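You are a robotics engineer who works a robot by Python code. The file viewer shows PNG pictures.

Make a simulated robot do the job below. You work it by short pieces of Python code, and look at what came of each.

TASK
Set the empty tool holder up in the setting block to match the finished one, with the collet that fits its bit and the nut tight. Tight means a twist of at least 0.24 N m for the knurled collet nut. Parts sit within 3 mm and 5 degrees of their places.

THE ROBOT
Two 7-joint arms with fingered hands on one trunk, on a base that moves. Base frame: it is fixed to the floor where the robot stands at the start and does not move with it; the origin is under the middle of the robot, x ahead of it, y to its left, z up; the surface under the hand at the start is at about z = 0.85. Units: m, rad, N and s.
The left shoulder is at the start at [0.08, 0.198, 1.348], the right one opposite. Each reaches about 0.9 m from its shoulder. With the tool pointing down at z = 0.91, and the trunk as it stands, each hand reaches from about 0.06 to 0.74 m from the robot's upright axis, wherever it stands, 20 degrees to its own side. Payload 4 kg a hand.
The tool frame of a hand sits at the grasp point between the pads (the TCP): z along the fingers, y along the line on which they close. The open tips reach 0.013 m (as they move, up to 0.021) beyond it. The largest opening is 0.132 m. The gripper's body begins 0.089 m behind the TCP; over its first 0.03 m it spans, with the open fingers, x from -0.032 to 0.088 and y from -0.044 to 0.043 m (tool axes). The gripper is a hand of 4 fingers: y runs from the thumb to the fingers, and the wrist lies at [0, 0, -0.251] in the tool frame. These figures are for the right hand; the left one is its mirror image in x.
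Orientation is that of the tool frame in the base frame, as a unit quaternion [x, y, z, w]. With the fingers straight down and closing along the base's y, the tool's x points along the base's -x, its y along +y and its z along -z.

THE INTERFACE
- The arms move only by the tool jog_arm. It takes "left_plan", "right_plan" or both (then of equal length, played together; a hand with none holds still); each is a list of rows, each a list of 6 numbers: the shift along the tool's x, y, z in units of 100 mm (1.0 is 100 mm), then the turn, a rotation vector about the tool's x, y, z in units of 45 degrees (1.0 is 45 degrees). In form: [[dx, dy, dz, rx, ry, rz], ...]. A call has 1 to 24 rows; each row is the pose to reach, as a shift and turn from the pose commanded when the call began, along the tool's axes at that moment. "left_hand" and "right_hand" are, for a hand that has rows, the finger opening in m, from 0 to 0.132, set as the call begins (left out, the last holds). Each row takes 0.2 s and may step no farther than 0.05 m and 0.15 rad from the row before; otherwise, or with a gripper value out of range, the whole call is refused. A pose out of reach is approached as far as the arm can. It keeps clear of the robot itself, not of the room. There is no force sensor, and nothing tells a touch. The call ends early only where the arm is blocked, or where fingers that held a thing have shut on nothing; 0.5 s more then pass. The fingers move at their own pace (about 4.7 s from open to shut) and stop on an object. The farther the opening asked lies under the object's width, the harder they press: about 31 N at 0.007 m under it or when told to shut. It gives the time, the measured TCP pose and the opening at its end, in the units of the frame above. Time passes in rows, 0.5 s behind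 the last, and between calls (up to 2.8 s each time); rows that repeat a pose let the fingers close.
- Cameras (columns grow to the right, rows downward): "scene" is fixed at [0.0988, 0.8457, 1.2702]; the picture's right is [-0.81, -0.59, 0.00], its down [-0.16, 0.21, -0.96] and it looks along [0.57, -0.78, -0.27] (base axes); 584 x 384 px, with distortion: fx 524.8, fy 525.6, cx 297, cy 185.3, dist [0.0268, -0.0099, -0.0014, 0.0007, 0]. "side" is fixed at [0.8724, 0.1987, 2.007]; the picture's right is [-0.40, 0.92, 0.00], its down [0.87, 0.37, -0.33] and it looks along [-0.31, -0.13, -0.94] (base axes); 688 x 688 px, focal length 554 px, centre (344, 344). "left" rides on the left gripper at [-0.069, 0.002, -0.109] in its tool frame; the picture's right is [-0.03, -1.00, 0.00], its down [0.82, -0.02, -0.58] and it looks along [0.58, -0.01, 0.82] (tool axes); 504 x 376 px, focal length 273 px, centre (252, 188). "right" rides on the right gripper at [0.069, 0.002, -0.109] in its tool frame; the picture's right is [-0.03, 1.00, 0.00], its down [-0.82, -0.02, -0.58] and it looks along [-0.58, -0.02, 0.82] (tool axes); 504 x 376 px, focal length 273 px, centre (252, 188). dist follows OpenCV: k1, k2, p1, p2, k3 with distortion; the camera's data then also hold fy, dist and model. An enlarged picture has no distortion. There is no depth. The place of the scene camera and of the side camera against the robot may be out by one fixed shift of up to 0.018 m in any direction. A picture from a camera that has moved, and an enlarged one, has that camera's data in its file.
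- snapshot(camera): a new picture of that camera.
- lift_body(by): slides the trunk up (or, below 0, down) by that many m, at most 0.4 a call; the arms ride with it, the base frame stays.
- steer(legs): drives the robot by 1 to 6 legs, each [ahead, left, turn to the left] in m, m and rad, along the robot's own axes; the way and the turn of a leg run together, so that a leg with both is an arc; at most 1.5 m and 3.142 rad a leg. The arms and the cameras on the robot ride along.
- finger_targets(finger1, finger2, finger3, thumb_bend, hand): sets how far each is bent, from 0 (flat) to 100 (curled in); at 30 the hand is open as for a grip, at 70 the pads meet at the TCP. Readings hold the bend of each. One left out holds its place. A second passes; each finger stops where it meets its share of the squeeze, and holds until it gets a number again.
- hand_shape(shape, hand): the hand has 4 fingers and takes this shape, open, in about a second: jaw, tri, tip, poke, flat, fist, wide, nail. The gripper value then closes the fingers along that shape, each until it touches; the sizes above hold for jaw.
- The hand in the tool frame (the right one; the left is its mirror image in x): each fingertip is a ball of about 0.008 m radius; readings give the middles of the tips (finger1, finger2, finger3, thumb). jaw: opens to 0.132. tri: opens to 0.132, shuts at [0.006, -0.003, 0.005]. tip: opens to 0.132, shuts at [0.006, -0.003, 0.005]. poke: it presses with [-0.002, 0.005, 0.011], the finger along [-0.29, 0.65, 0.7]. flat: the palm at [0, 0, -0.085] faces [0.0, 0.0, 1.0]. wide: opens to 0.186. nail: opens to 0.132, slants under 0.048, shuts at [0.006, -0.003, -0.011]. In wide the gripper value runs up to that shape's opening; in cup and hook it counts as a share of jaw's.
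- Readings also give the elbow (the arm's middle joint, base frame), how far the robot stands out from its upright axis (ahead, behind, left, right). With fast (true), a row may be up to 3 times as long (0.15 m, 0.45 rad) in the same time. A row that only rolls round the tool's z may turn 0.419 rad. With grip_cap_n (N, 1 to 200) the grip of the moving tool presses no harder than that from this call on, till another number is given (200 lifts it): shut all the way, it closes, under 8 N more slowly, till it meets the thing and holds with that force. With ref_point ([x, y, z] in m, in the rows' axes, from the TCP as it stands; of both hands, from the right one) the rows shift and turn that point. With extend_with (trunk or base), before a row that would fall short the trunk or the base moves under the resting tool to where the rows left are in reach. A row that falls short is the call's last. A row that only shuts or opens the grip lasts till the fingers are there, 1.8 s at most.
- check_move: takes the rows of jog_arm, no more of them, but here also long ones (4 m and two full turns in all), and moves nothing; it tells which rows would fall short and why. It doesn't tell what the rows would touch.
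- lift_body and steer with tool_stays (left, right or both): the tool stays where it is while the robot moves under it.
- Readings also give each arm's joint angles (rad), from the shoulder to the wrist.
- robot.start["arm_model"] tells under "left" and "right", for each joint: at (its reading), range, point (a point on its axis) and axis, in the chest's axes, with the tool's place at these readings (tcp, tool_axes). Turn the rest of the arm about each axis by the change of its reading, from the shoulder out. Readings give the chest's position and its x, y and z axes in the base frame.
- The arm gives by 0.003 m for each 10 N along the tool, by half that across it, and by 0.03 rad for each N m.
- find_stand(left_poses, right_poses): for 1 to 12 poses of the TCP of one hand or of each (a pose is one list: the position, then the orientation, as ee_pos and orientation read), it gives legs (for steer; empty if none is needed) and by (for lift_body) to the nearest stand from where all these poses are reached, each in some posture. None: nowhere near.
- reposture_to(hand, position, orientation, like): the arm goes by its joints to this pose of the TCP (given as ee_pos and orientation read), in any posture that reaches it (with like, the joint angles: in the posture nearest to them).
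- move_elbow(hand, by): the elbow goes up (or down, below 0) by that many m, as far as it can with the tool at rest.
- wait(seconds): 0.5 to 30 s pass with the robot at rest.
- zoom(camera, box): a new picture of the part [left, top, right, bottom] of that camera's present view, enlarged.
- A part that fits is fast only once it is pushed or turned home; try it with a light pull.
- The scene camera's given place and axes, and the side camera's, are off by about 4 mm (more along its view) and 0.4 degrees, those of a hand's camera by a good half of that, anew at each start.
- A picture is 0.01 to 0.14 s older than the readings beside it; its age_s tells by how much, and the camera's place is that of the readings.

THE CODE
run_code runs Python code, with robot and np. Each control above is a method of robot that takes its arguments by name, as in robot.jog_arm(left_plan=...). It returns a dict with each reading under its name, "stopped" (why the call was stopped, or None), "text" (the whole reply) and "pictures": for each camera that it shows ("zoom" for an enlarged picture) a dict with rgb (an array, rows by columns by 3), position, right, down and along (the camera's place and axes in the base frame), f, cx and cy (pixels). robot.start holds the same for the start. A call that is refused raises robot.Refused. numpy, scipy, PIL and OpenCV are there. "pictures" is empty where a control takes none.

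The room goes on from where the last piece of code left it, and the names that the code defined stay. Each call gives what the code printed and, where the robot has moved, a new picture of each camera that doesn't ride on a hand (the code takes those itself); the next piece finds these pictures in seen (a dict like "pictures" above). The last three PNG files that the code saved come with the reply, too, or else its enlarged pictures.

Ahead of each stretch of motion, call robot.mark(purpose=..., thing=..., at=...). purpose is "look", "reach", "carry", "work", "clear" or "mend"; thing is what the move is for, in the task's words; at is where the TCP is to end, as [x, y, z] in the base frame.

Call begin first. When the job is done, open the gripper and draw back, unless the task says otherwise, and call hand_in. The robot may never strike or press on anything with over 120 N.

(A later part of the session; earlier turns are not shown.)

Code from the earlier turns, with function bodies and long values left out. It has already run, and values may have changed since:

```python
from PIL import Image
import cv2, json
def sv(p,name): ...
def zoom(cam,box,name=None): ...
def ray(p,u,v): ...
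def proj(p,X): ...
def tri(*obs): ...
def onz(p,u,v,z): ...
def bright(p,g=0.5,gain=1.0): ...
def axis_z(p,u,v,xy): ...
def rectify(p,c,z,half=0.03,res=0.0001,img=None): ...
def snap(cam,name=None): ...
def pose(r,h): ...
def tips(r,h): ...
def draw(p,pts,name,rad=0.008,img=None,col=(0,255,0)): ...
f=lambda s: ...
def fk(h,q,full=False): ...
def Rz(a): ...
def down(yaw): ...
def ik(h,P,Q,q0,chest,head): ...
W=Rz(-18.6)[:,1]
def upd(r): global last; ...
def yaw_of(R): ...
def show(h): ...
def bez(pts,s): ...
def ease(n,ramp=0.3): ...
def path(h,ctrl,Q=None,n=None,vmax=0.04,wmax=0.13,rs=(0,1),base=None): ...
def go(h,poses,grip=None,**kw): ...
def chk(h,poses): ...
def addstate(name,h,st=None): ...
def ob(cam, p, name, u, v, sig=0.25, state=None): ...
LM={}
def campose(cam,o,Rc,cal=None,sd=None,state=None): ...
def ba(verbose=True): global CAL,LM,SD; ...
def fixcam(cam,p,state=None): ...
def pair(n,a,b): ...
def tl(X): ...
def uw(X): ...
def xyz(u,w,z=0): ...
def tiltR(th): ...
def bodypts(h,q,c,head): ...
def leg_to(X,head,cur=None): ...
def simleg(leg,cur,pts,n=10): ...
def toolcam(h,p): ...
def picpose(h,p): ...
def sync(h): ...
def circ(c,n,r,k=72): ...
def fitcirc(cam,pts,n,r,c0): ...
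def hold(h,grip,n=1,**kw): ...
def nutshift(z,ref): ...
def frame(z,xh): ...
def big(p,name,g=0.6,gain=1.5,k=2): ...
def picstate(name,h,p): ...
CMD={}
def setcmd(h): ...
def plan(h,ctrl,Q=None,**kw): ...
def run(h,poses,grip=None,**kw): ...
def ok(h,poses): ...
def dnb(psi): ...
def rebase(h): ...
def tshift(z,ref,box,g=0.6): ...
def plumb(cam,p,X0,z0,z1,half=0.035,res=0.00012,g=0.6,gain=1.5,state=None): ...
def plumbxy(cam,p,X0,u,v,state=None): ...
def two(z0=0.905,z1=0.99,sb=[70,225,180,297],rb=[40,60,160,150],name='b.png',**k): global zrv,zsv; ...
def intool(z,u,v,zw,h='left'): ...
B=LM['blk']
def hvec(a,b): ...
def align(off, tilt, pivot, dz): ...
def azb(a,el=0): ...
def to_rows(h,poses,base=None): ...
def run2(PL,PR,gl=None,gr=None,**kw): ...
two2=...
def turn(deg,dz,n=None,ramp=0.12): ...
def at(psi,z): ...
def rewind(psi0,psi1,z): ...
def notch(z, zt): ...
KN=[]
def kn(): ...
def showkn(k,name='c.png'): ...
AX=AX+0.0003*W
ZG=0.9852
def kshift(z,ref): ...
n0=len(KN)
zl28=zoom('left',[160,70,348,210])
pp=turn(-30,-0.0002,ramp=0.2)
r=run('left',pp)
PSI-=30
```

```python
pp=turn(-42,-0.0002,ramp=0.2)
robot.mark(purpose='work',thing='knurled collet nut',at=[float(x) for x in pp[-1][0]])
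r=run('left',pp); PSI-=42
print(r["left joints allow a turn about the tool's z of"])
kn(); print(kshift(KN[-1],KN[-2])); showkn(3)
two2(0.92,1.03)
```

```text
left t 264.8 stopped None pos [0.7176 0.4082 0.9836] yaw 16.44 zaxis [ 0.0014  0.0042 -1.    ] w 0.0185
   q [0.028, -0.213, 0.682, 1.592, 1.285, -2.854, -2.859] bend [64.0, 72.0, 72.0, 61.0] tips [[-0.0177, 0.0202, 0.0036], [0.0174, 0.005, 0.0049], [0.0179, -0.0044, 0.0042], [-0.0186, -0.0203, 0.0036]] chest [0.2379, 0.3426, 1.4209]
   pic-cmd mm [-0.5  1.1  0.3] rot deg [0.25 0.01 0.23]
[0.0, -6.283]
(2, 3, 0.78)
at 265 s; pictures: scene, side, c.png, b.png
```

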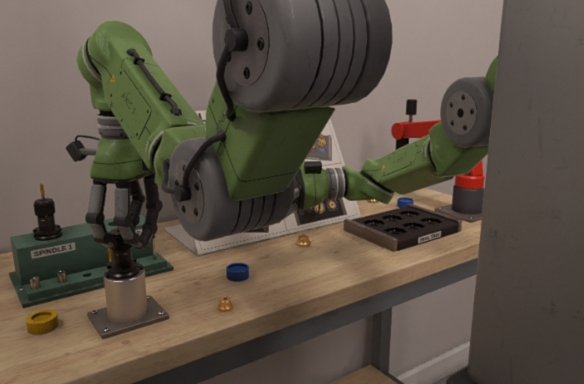

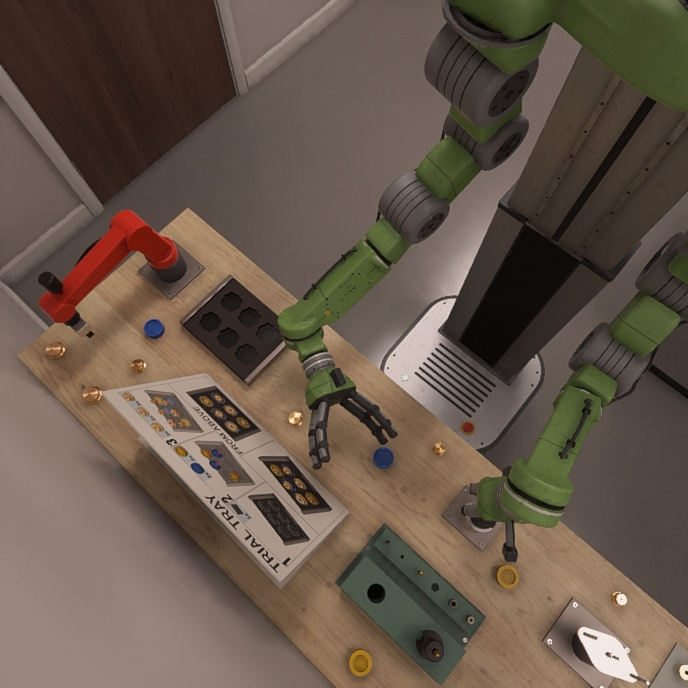

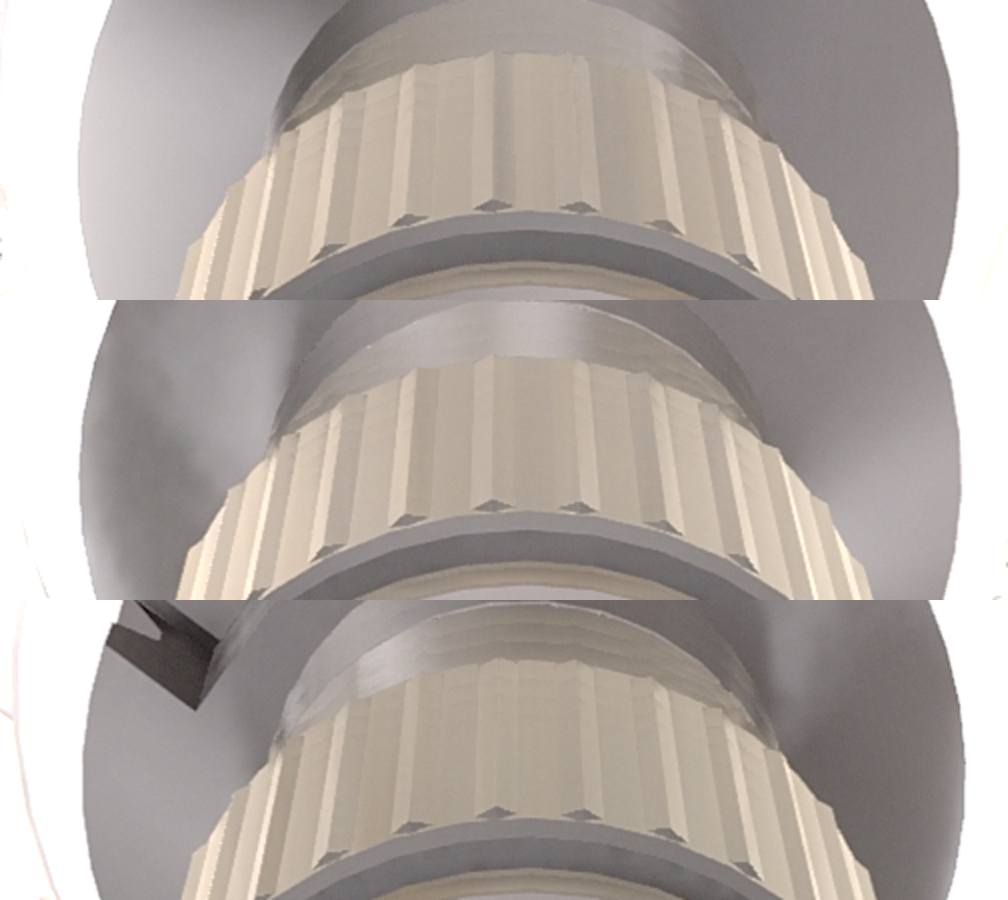

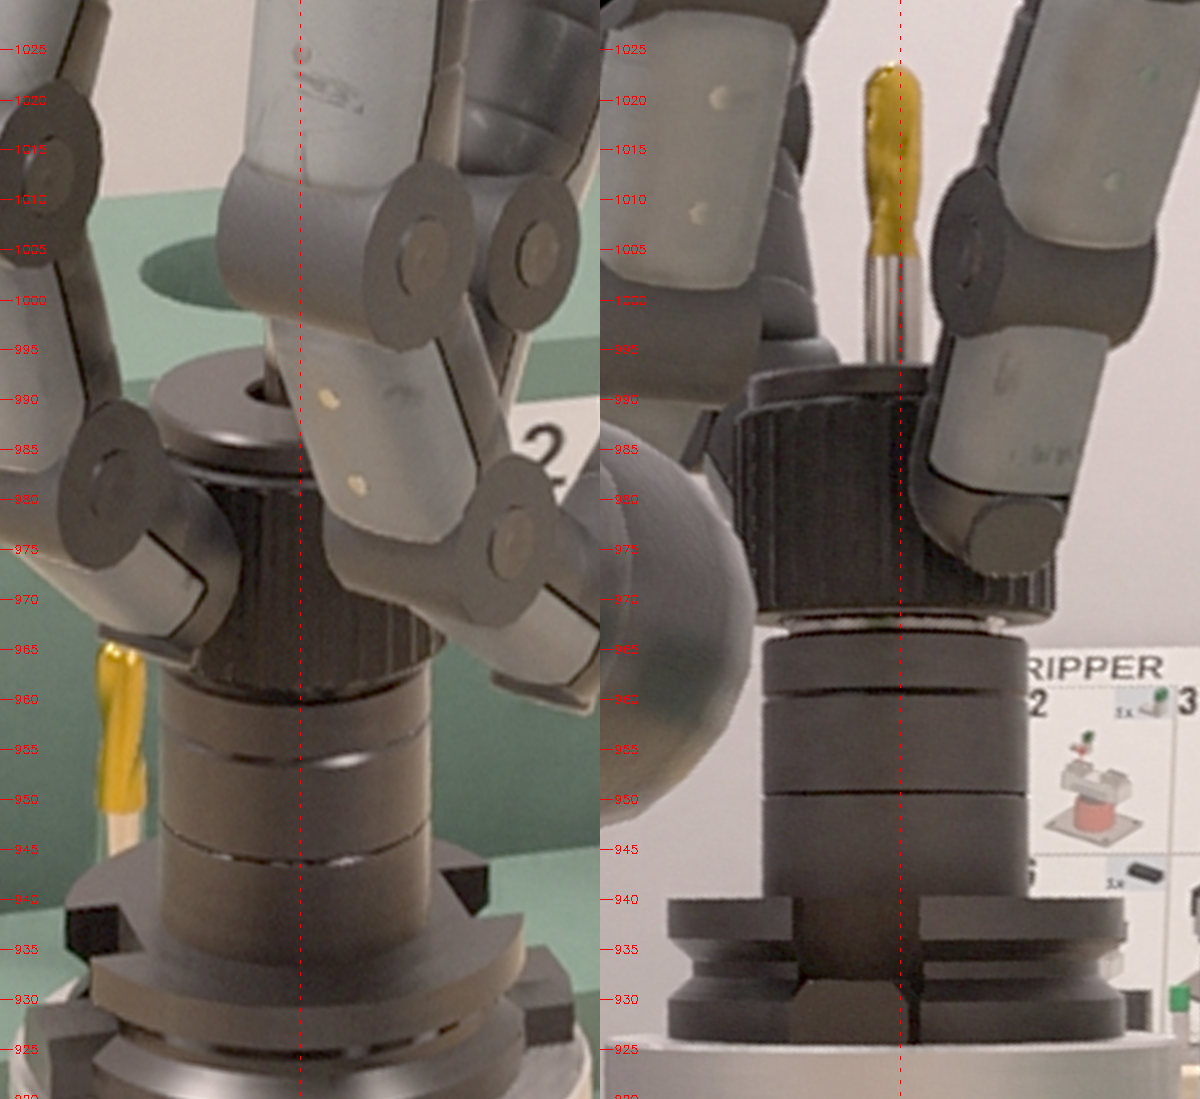

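```python
print(LM['fin_top'])
p=snap('right'); big(p,'a.png')
```

```text
[0.9722 0.397  0.9908]
at 265 s; pictures: a.png
```

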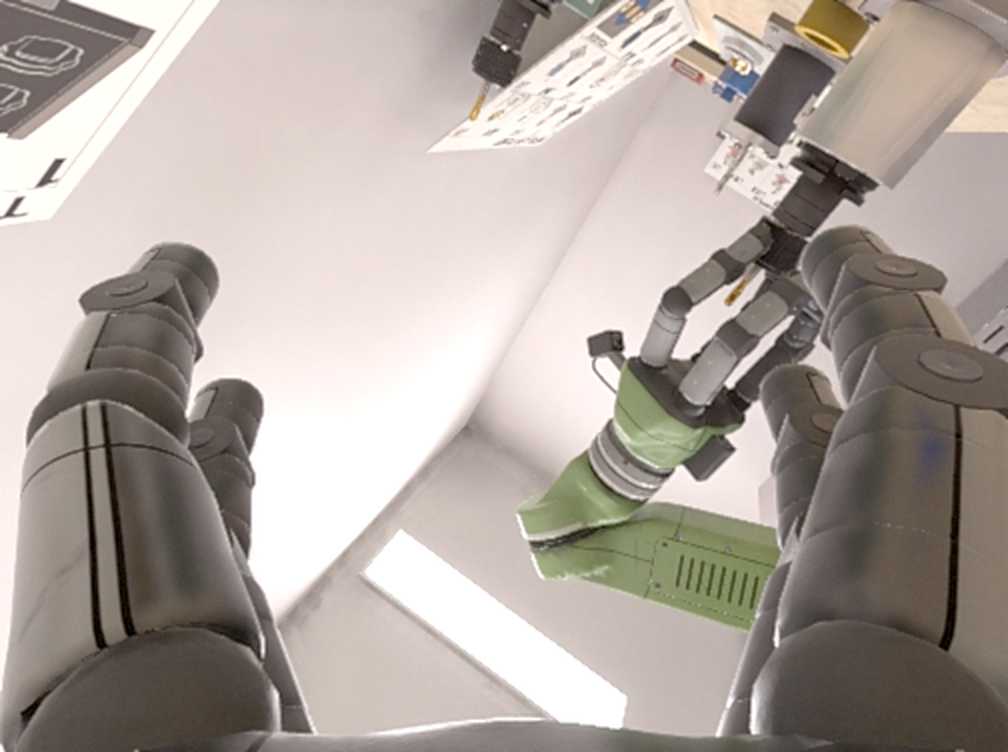

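```python
zf=zoom('right',[212,0,296,63]); zo=zoom('right',[355,75,455,155])
a,_=plumb('right',zf,LM['fin_top'],0.935,1.03,half=0.025,res=0.0001); b,_=plumb('right',zo,B,0.935,1.03,half=0.025,res=0.0001)
Image.fromarray(np.hstack([a,b])).save('b.png')
```

```text
at 265 s; pictures: b.png
```

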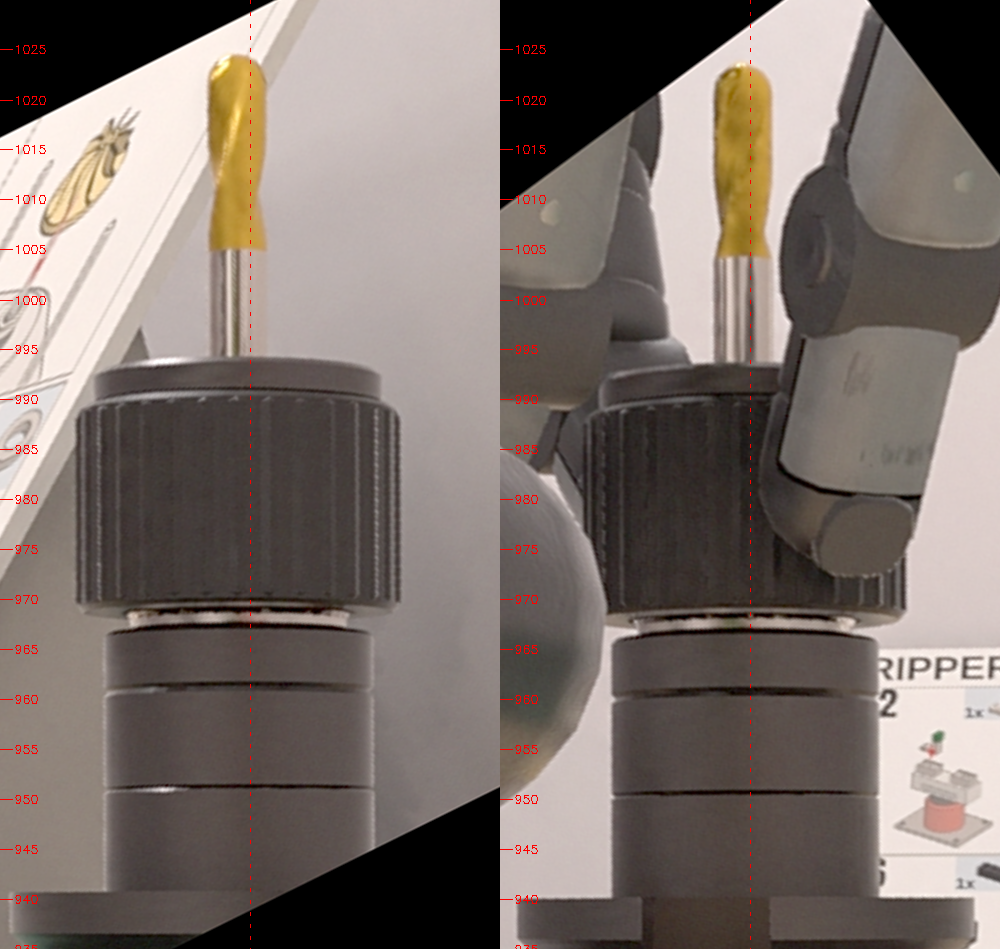

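```python
ZG=0.9838
pp=rewind(PSI,-50,ZG)
print(ok('left',pp))
robot.mark(purpose='reach',thing='knurled collet nut',at=[float(x) for x in pp[-1][0]])
r=run('left',pp,grip=0.046,fast=True)
if not r['stopped']:
    PSI=-50
    r=run('left',[CMD['left']]*5,grip=0.0)
    kn(); showkn(2)
```

```text
every row is in reach
left fingertips at the last pose, as now bent (base frame): [[0.754, 0.421, 0.98], [0.727, 0.449, 0.98], [0.718, 0.446, 0.98], [0.717, 0.407, 0.98]]
True
left t 271.3 stopped None pos [0.7295 0.431  0.9847] yaw -68.49 zaxis [-0.0017  0.0011 -1.    ] w 0.0453
   q [0.094, -0.593, 1.477, 0.923, 0.82, -2.271, 1.408] bend [56.0, 56.0, 56.0, 57.0] tips [[-0.0182, 0.032, 0.006], [0.018, 0.0313, 0.0052], [0.0179, -0.0307, 0.0048], [-0.0192, -0.0306, 0.0051]] chest [0.2383, 0.3441, 1.4179]
   pic-cmd mm [ 0.2  0.8 -0.5] rot deg [ 0.23 -0.01  0.22]
left t 274.6 stopped None pos [0.7277 0.4323 0.9822] yaw -68.56 zaxis [-0.0005  0.0028 -1.    ] w 0.0189
   q [0.093, -0.593, 1.475, 0.923, 0.819, -2.271, 1.407] bend [63.0, 72.0, 72.0, 61.0] tips [[-0.0181, 0.0196, 0.0043], [0.0173, 0.0046, 0.003], [0.0179, -0.0044, 0.0028], [-0.0185, -0.0202, 0.0045]] chest [0.2386, 0.344, 1.4178]
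   pic-cmd mm [-0.3  0.  -2. ] rot deg [0.31 0.2  0.06]
at 275 s; pictures: scene, side, c.png
```

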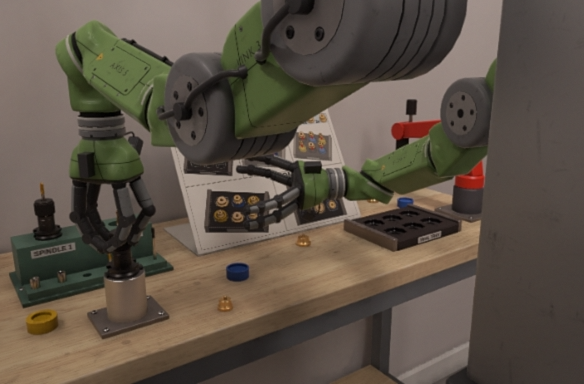

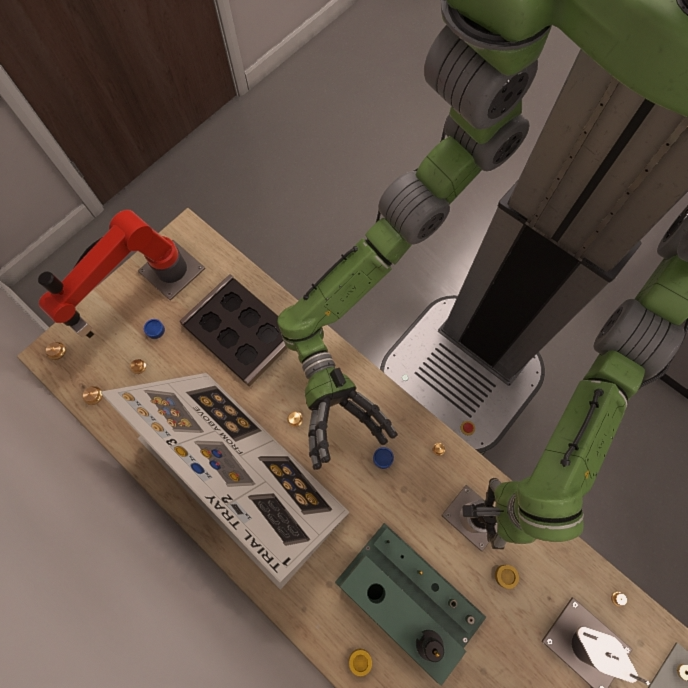

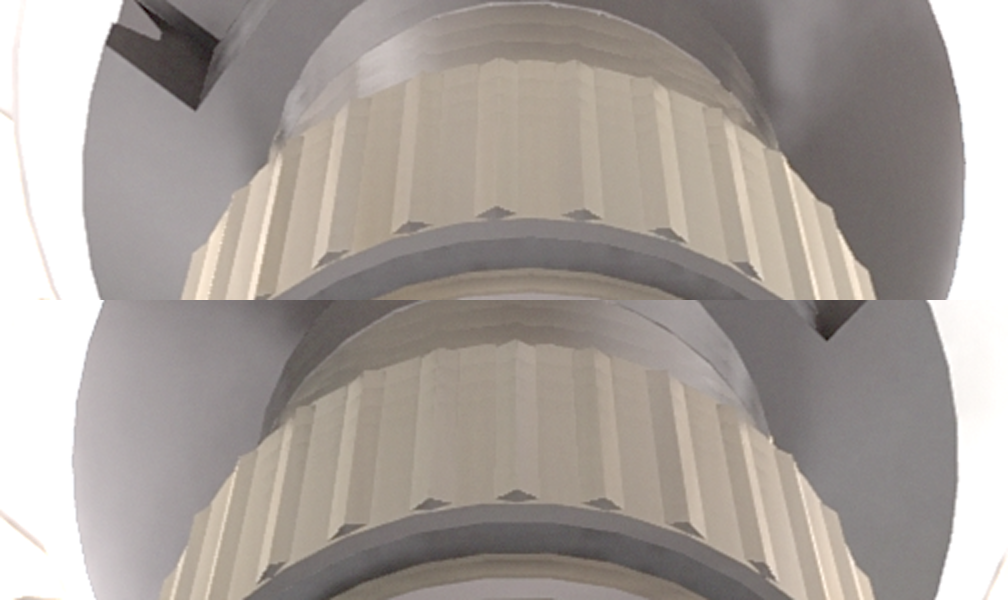

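```python
P0,Q0=CMD['left']
pp=turn(-54,-0.0003,ramp=0.2)
pp=[(p+np.array([0,0,-0.0022*min(1,(i+1)/2)]),q) for i,(p,q) in enumerate(pp)]
robot.mark(purpose='work',thing='knurled collet nut',at=[float(x) for x in pp[-1][0]])
r=run('left',pp); PSI-=54
kn(); print(kshift(KN[-1],KN[-2])); showkn(2)
two2(0.92,1.03)
```

```text
left t 276.9 stopped None pos [0.7442 0.43   0.9817] yaw -122.36 zaxis [ 0.0019 -0.0035 -1.    ] w 0.0189
   q [0.103, -0.454, 1.306, 1.009, 0.887, -2.363, 0.522] bend [63.0, 72.0, 72.0, 61.0] tips [[-0.0181, 0.0196, 0.0043], [0.0173, 0.0046, 0.003], [0.0179, -0.0044, 0.0028], [-0.0192, -0.0197, 0.0044]] chest [0.2384, 0.3436, 1.4159]
   pic-cmd mm [-0.8  1.6 -0.4] rot deg [-0.09 -0.16  0.3 ]
(-6, -5, 0.72)
at 277 s; pictures: scene, side, c.png, b.png
```

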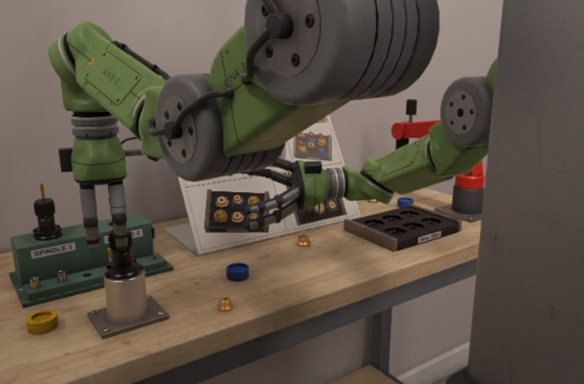

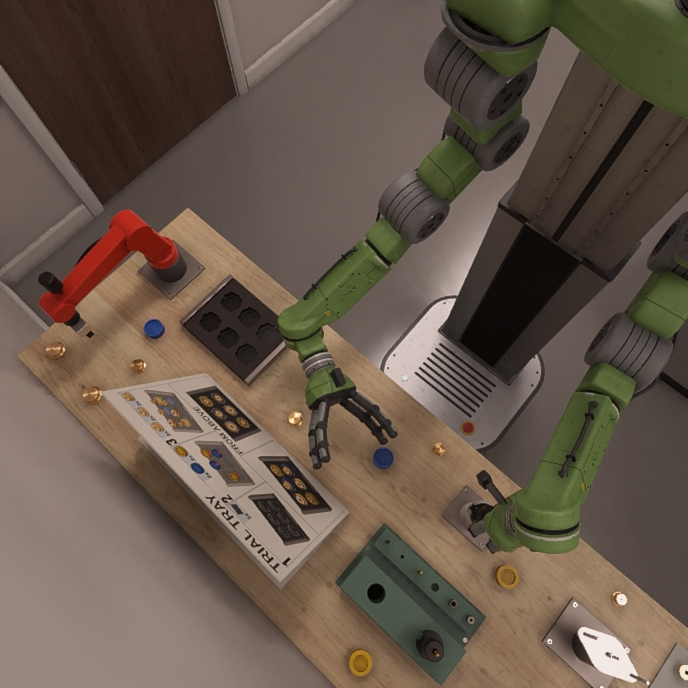

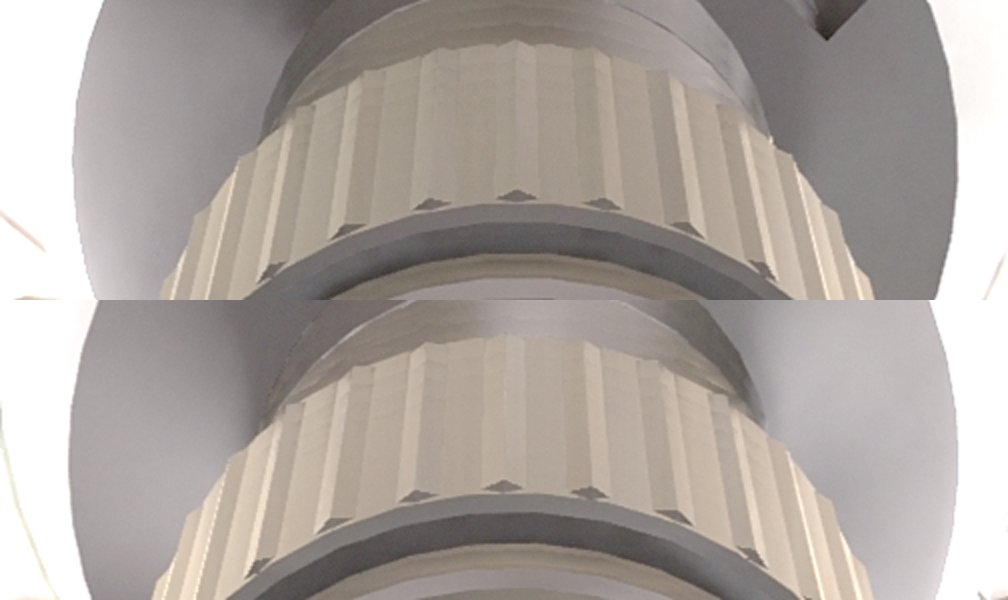

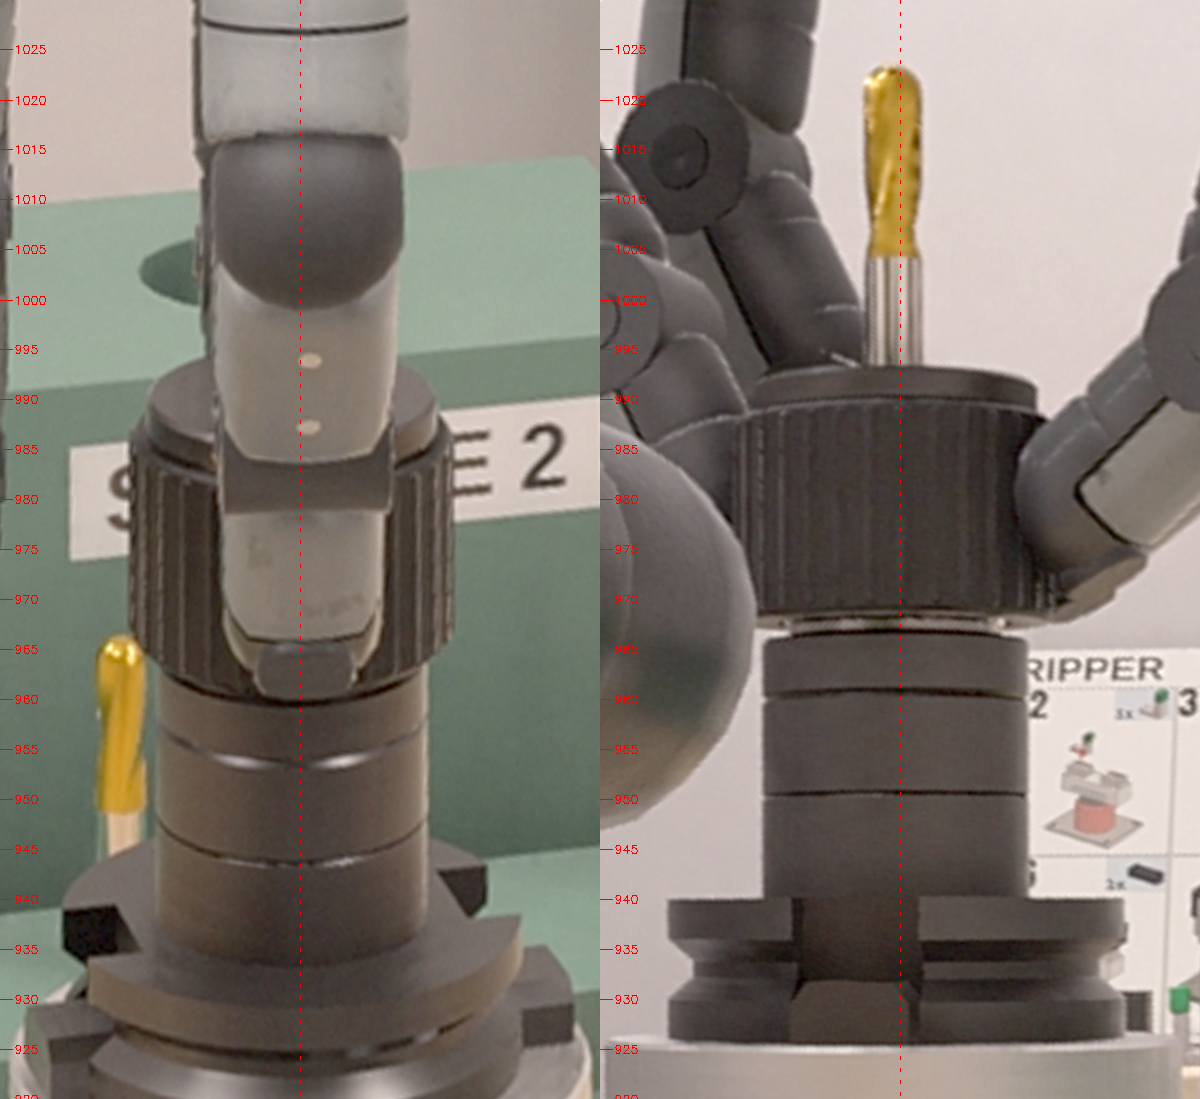

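```python
def prof(z,xs=(-0.006,0.001)):
    im,_=plumb('right',z,B,0.935,1.03,half=0.01,res=0.00002,g=1.0,gain=1.0)
    g=im[...,1].astype(float); j0=int((xs[0]+0.01)/0.00002); j1=int((xs[1]+0.01)/0.00002)
    cols=[j for j in range(j0,j1) if abs(j-500)>2]
    return 1.03-(np.arange(g.shape[0])+0.5)*0.00002,g[:,cols].mean(1)
def meas(z):
    zz,g=prof(z)
    out={}
    def dark(a,b):
        m=(zz>a)&(zz<b); v=g[m]; w=np.clip(np.median(v)-v-0.3*(np.median(v)-v.min()),0,None); return (w*zz[m]).sum()/w.sum()
    def edge(a,b,gg):
        from scipy.ndimage import gaussian_filter1d as gf
        d=np.abs(np.gradient(gf(gg,4))); m=(zz>a)&(zz<b); w=np.clip(d[m]-0.5*d[m].max(),0,None); return (w*zz[m]).sum()/w.sum()
    out['g1']=dark(0.949,0.953); out['g2']=dark(0.959,0.963)
    _,g2=prof(z,(-0.0085,-0.0045)); out['top']=edge(0.992,0.995,g2)
    _,g3=prof(z,(-0.003,0.0015)); out['top2']=edge(0.992,0.995,g3); out['gold']=edge(1.003,1.006,g3); out['tip']=edge(1.021,1.026,g3)
    return {k:round(v*1000,3) for k,v in out.items()}
ZR=[zo]; ZR.append(zoom('right',[355,75,455,155]))
for z in ZR: print(meas(z))
ims=[plumb('right',z,B,0.958,1.026,half=0.018,res=0.00007)[0] for z in ZR]; Image.fromarray(np.hstack(ims)).save('b.png')
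zl=zoom('left',[180,70,330,200]); big(zl,'a.png')
```

```text
{'g1': np.float64(950.752), 'g2': np.float64(960.904), 'top': np.float64(993.542), 'top2': np.float64(993.647), 'gold': np.float64(1004.325), 'tip': np.float64(1023.236)}
{'g1': np.float64(950.775), 'g2': np.float64(961.015), 'top': np.float64(993.155), 'top2': np.float64(993.475), 'gold': np.float64(1004.226), 'tip': np.float64(1023.125)}
at 277 s; pictures: b.png, a.png
```

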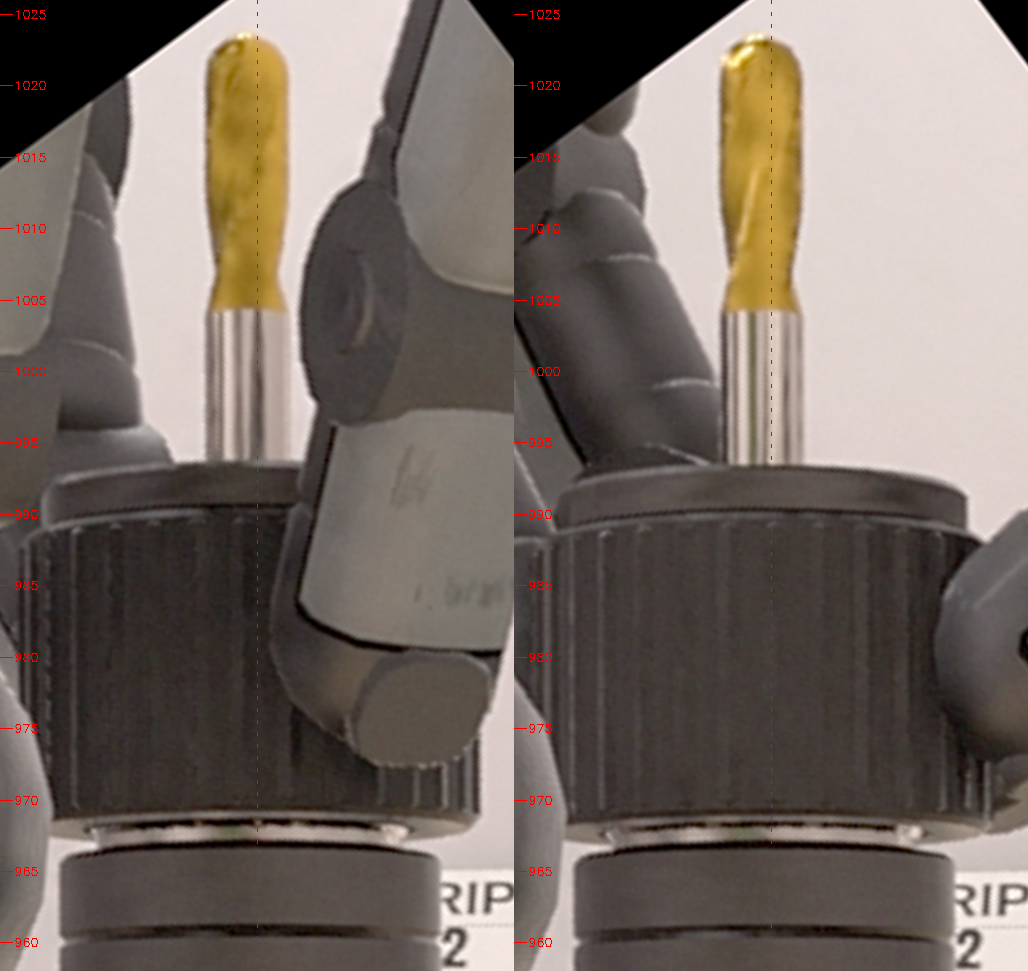

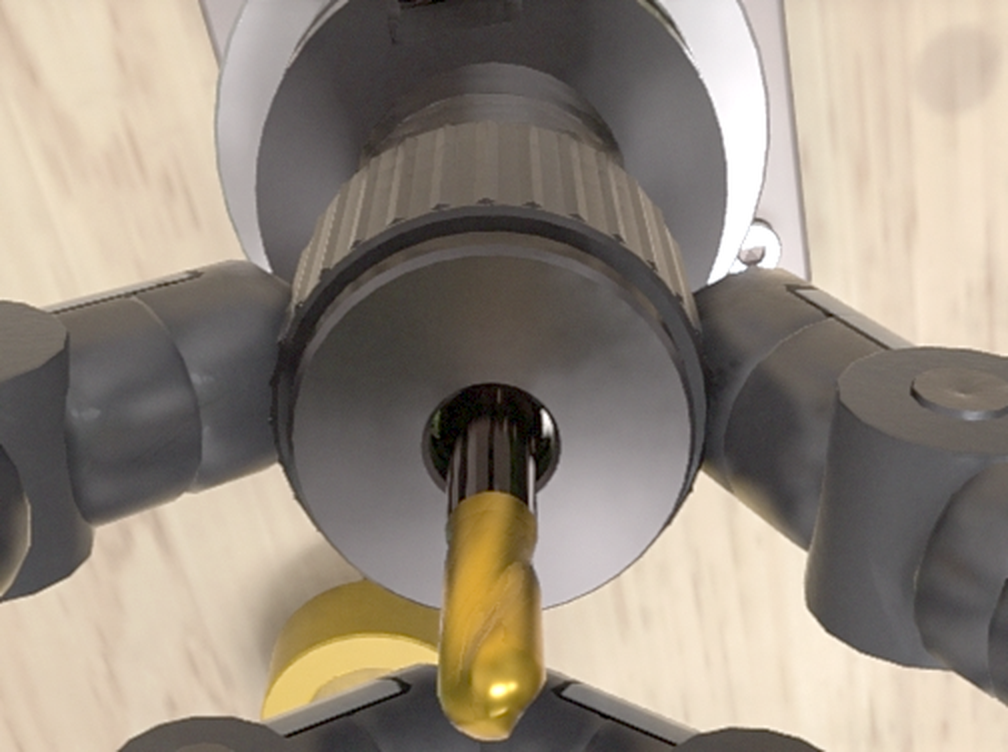

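```python
pp=turn(-54,-0.0003,ramp=0.2)
robot.mark(purpose='work',thing='knurled collet nut',at=[float(x) for x in pp[-1][0]])
r=run('left',pp); PSI-=54
kn(); print(kshift(KN[-1],KN[-2])); showkn(3)
ZR.append(zoom('right',[355,75,455,155])); print(meas(ZR[-1]))
ims=[plumb('right',z,B,0.958,1.026,half=0.018,res=0.00007)[0] for z in ZR[-2:]]; Image.fromarray(np.hstack(ims)).save('b.png')
zl2=zoom('left',[180,70,330,200]); big(zl2,'a.png')
```

```text
left t 279.2 stopped None pos [0.7526 0.4152 0.9817] yaw -176.79 zaxis [-0.002  -0.0001 -1.    ] w 0.019
   q [0.068, -0.34, 1.161, 1.08, 0.942, -2.443, -0.333] bend [63.0, 72.0, 72.0, 61.0] tips [[-0.0181, 0.0196, 0.0043], [0.0173, 0.0046, 0.003], [0.0179, -0.0044, 0.0028], [-0.0182, -0.0202, 0.004]] chest [0.2383, 0.3437, 1.4158]
   pic-cmd mm [-0.7  1.2  0.7] rot deg [ 0.04 -0.04  0.08]
(2, 4, 0.83)
{'g1': np.float64(950.747), 'g2': np.float64(960.992), 'top': np.float64(993.347), 'top2': np.float64(993.262), 'gold': np.float64(1003.042), 'tip': np.float64(1023.065)}
at 279 s; pictures: scene, side, c.png, b.png, a.png
```

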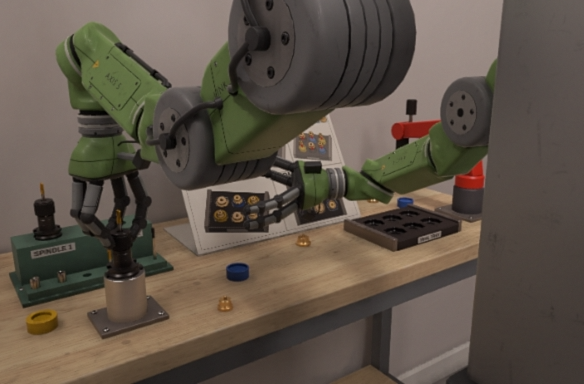

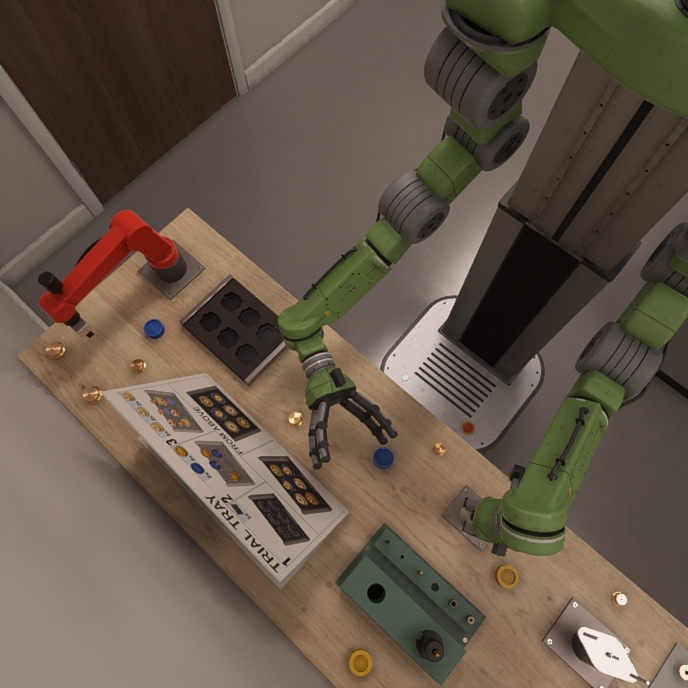

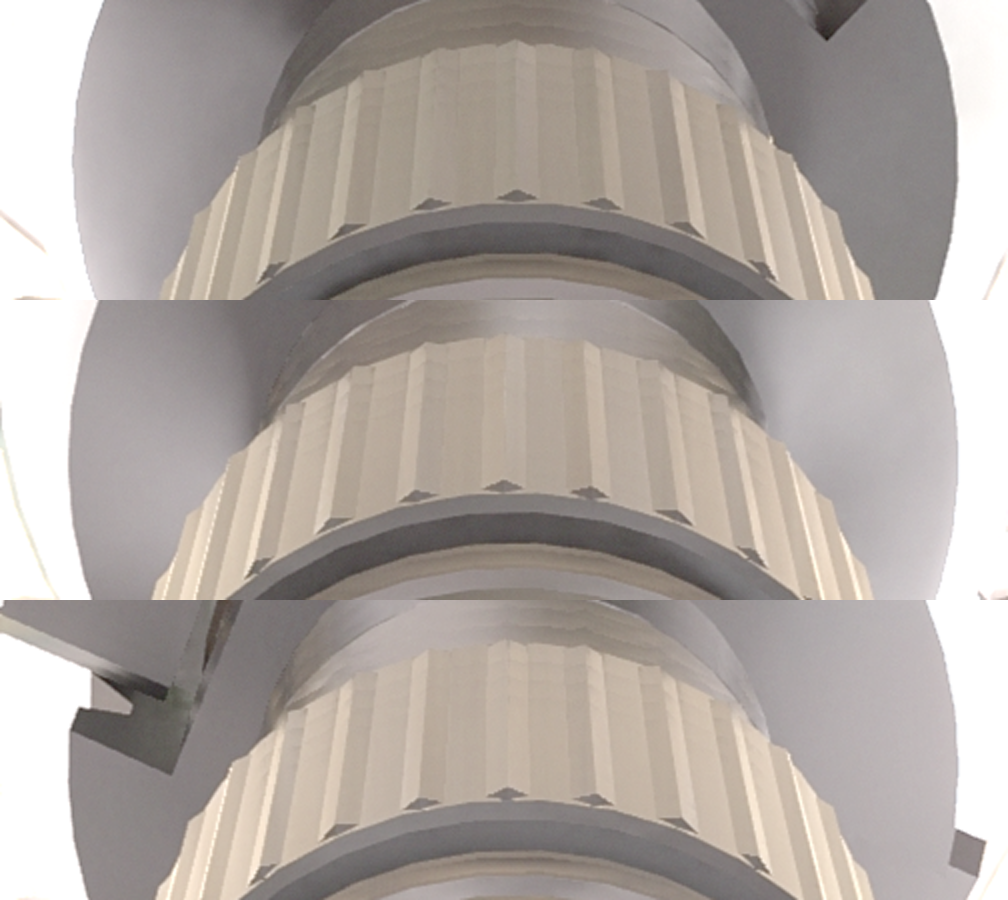

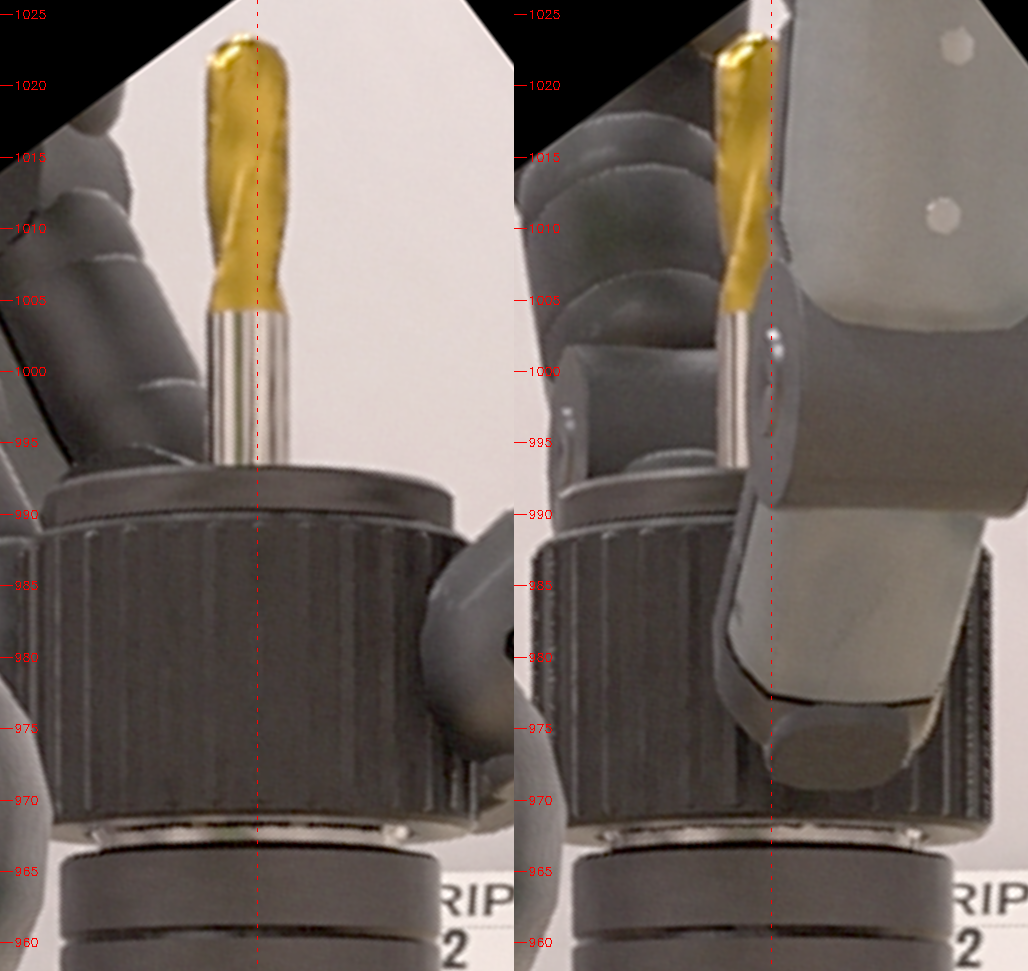

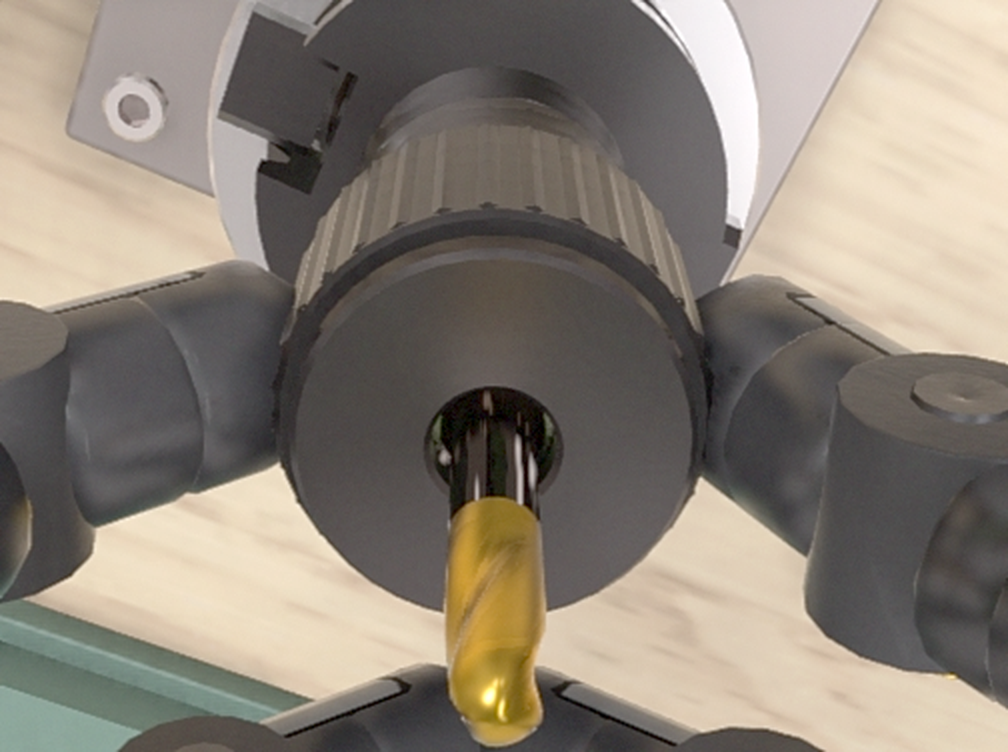

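```python
pp=turn(-66,-0.0003,ramp=0.2)
robot.mark(purpose='work',thing='knurled collet nut',at=[float(x) for x in pp[-1][0]])
r=run('left',pp); PSI-=66
kn(); print(kshift(KN[-1],KN[-2])); showkn(3)
ZR.append(zoom('right',[355,75,455,155])); print(meas(ZR[-1]))
ims=[plumb('right',z,B,0.958,1.026,half=0.018,res=0.00007)[0] for z in ZR[-2:]]; Image.fromarray(np.hstack(ims)).save('b.png')
zl2=zoom('left',[180,70,330,200]); big(zl2,'a.png')
```

```text
left t 281.7 stopped None pos [0.7441 0.3982 0.9817] yaw 118.15 zaxis [-0.0007  0.0027 -1.    ] w 0.0189
   q [0.019, -0.286, 1.007, 1.236, 1.03, -2.559, -1.335] bend [63.0, 72.0, 72.0, 62.0] tips [[-0.0181, 0.0196, 0.0043], [0.0173, 0.0046, 0.003], [0.0179, -0.0044, 0.0028], [-0.0198, -0.02, 0.0044]] chest [0.2381, 0.3433, 1.4159]
   pic-cmd mm [0.5 0.6 0.5] rot deg [-0.18  0.15  0.81]
(-10, 7, 0.5)
{'g1': np.float64(950.696), 'g2': np.float64(960.855), 'top': np.float64(992.712), 'top2': np.float64(993.493), 'gold': np.float64(1003.769), 'tip': np.float64(1025.654)}
at 282 s; pictures: scene, side, c.png, b.png, a.png
```

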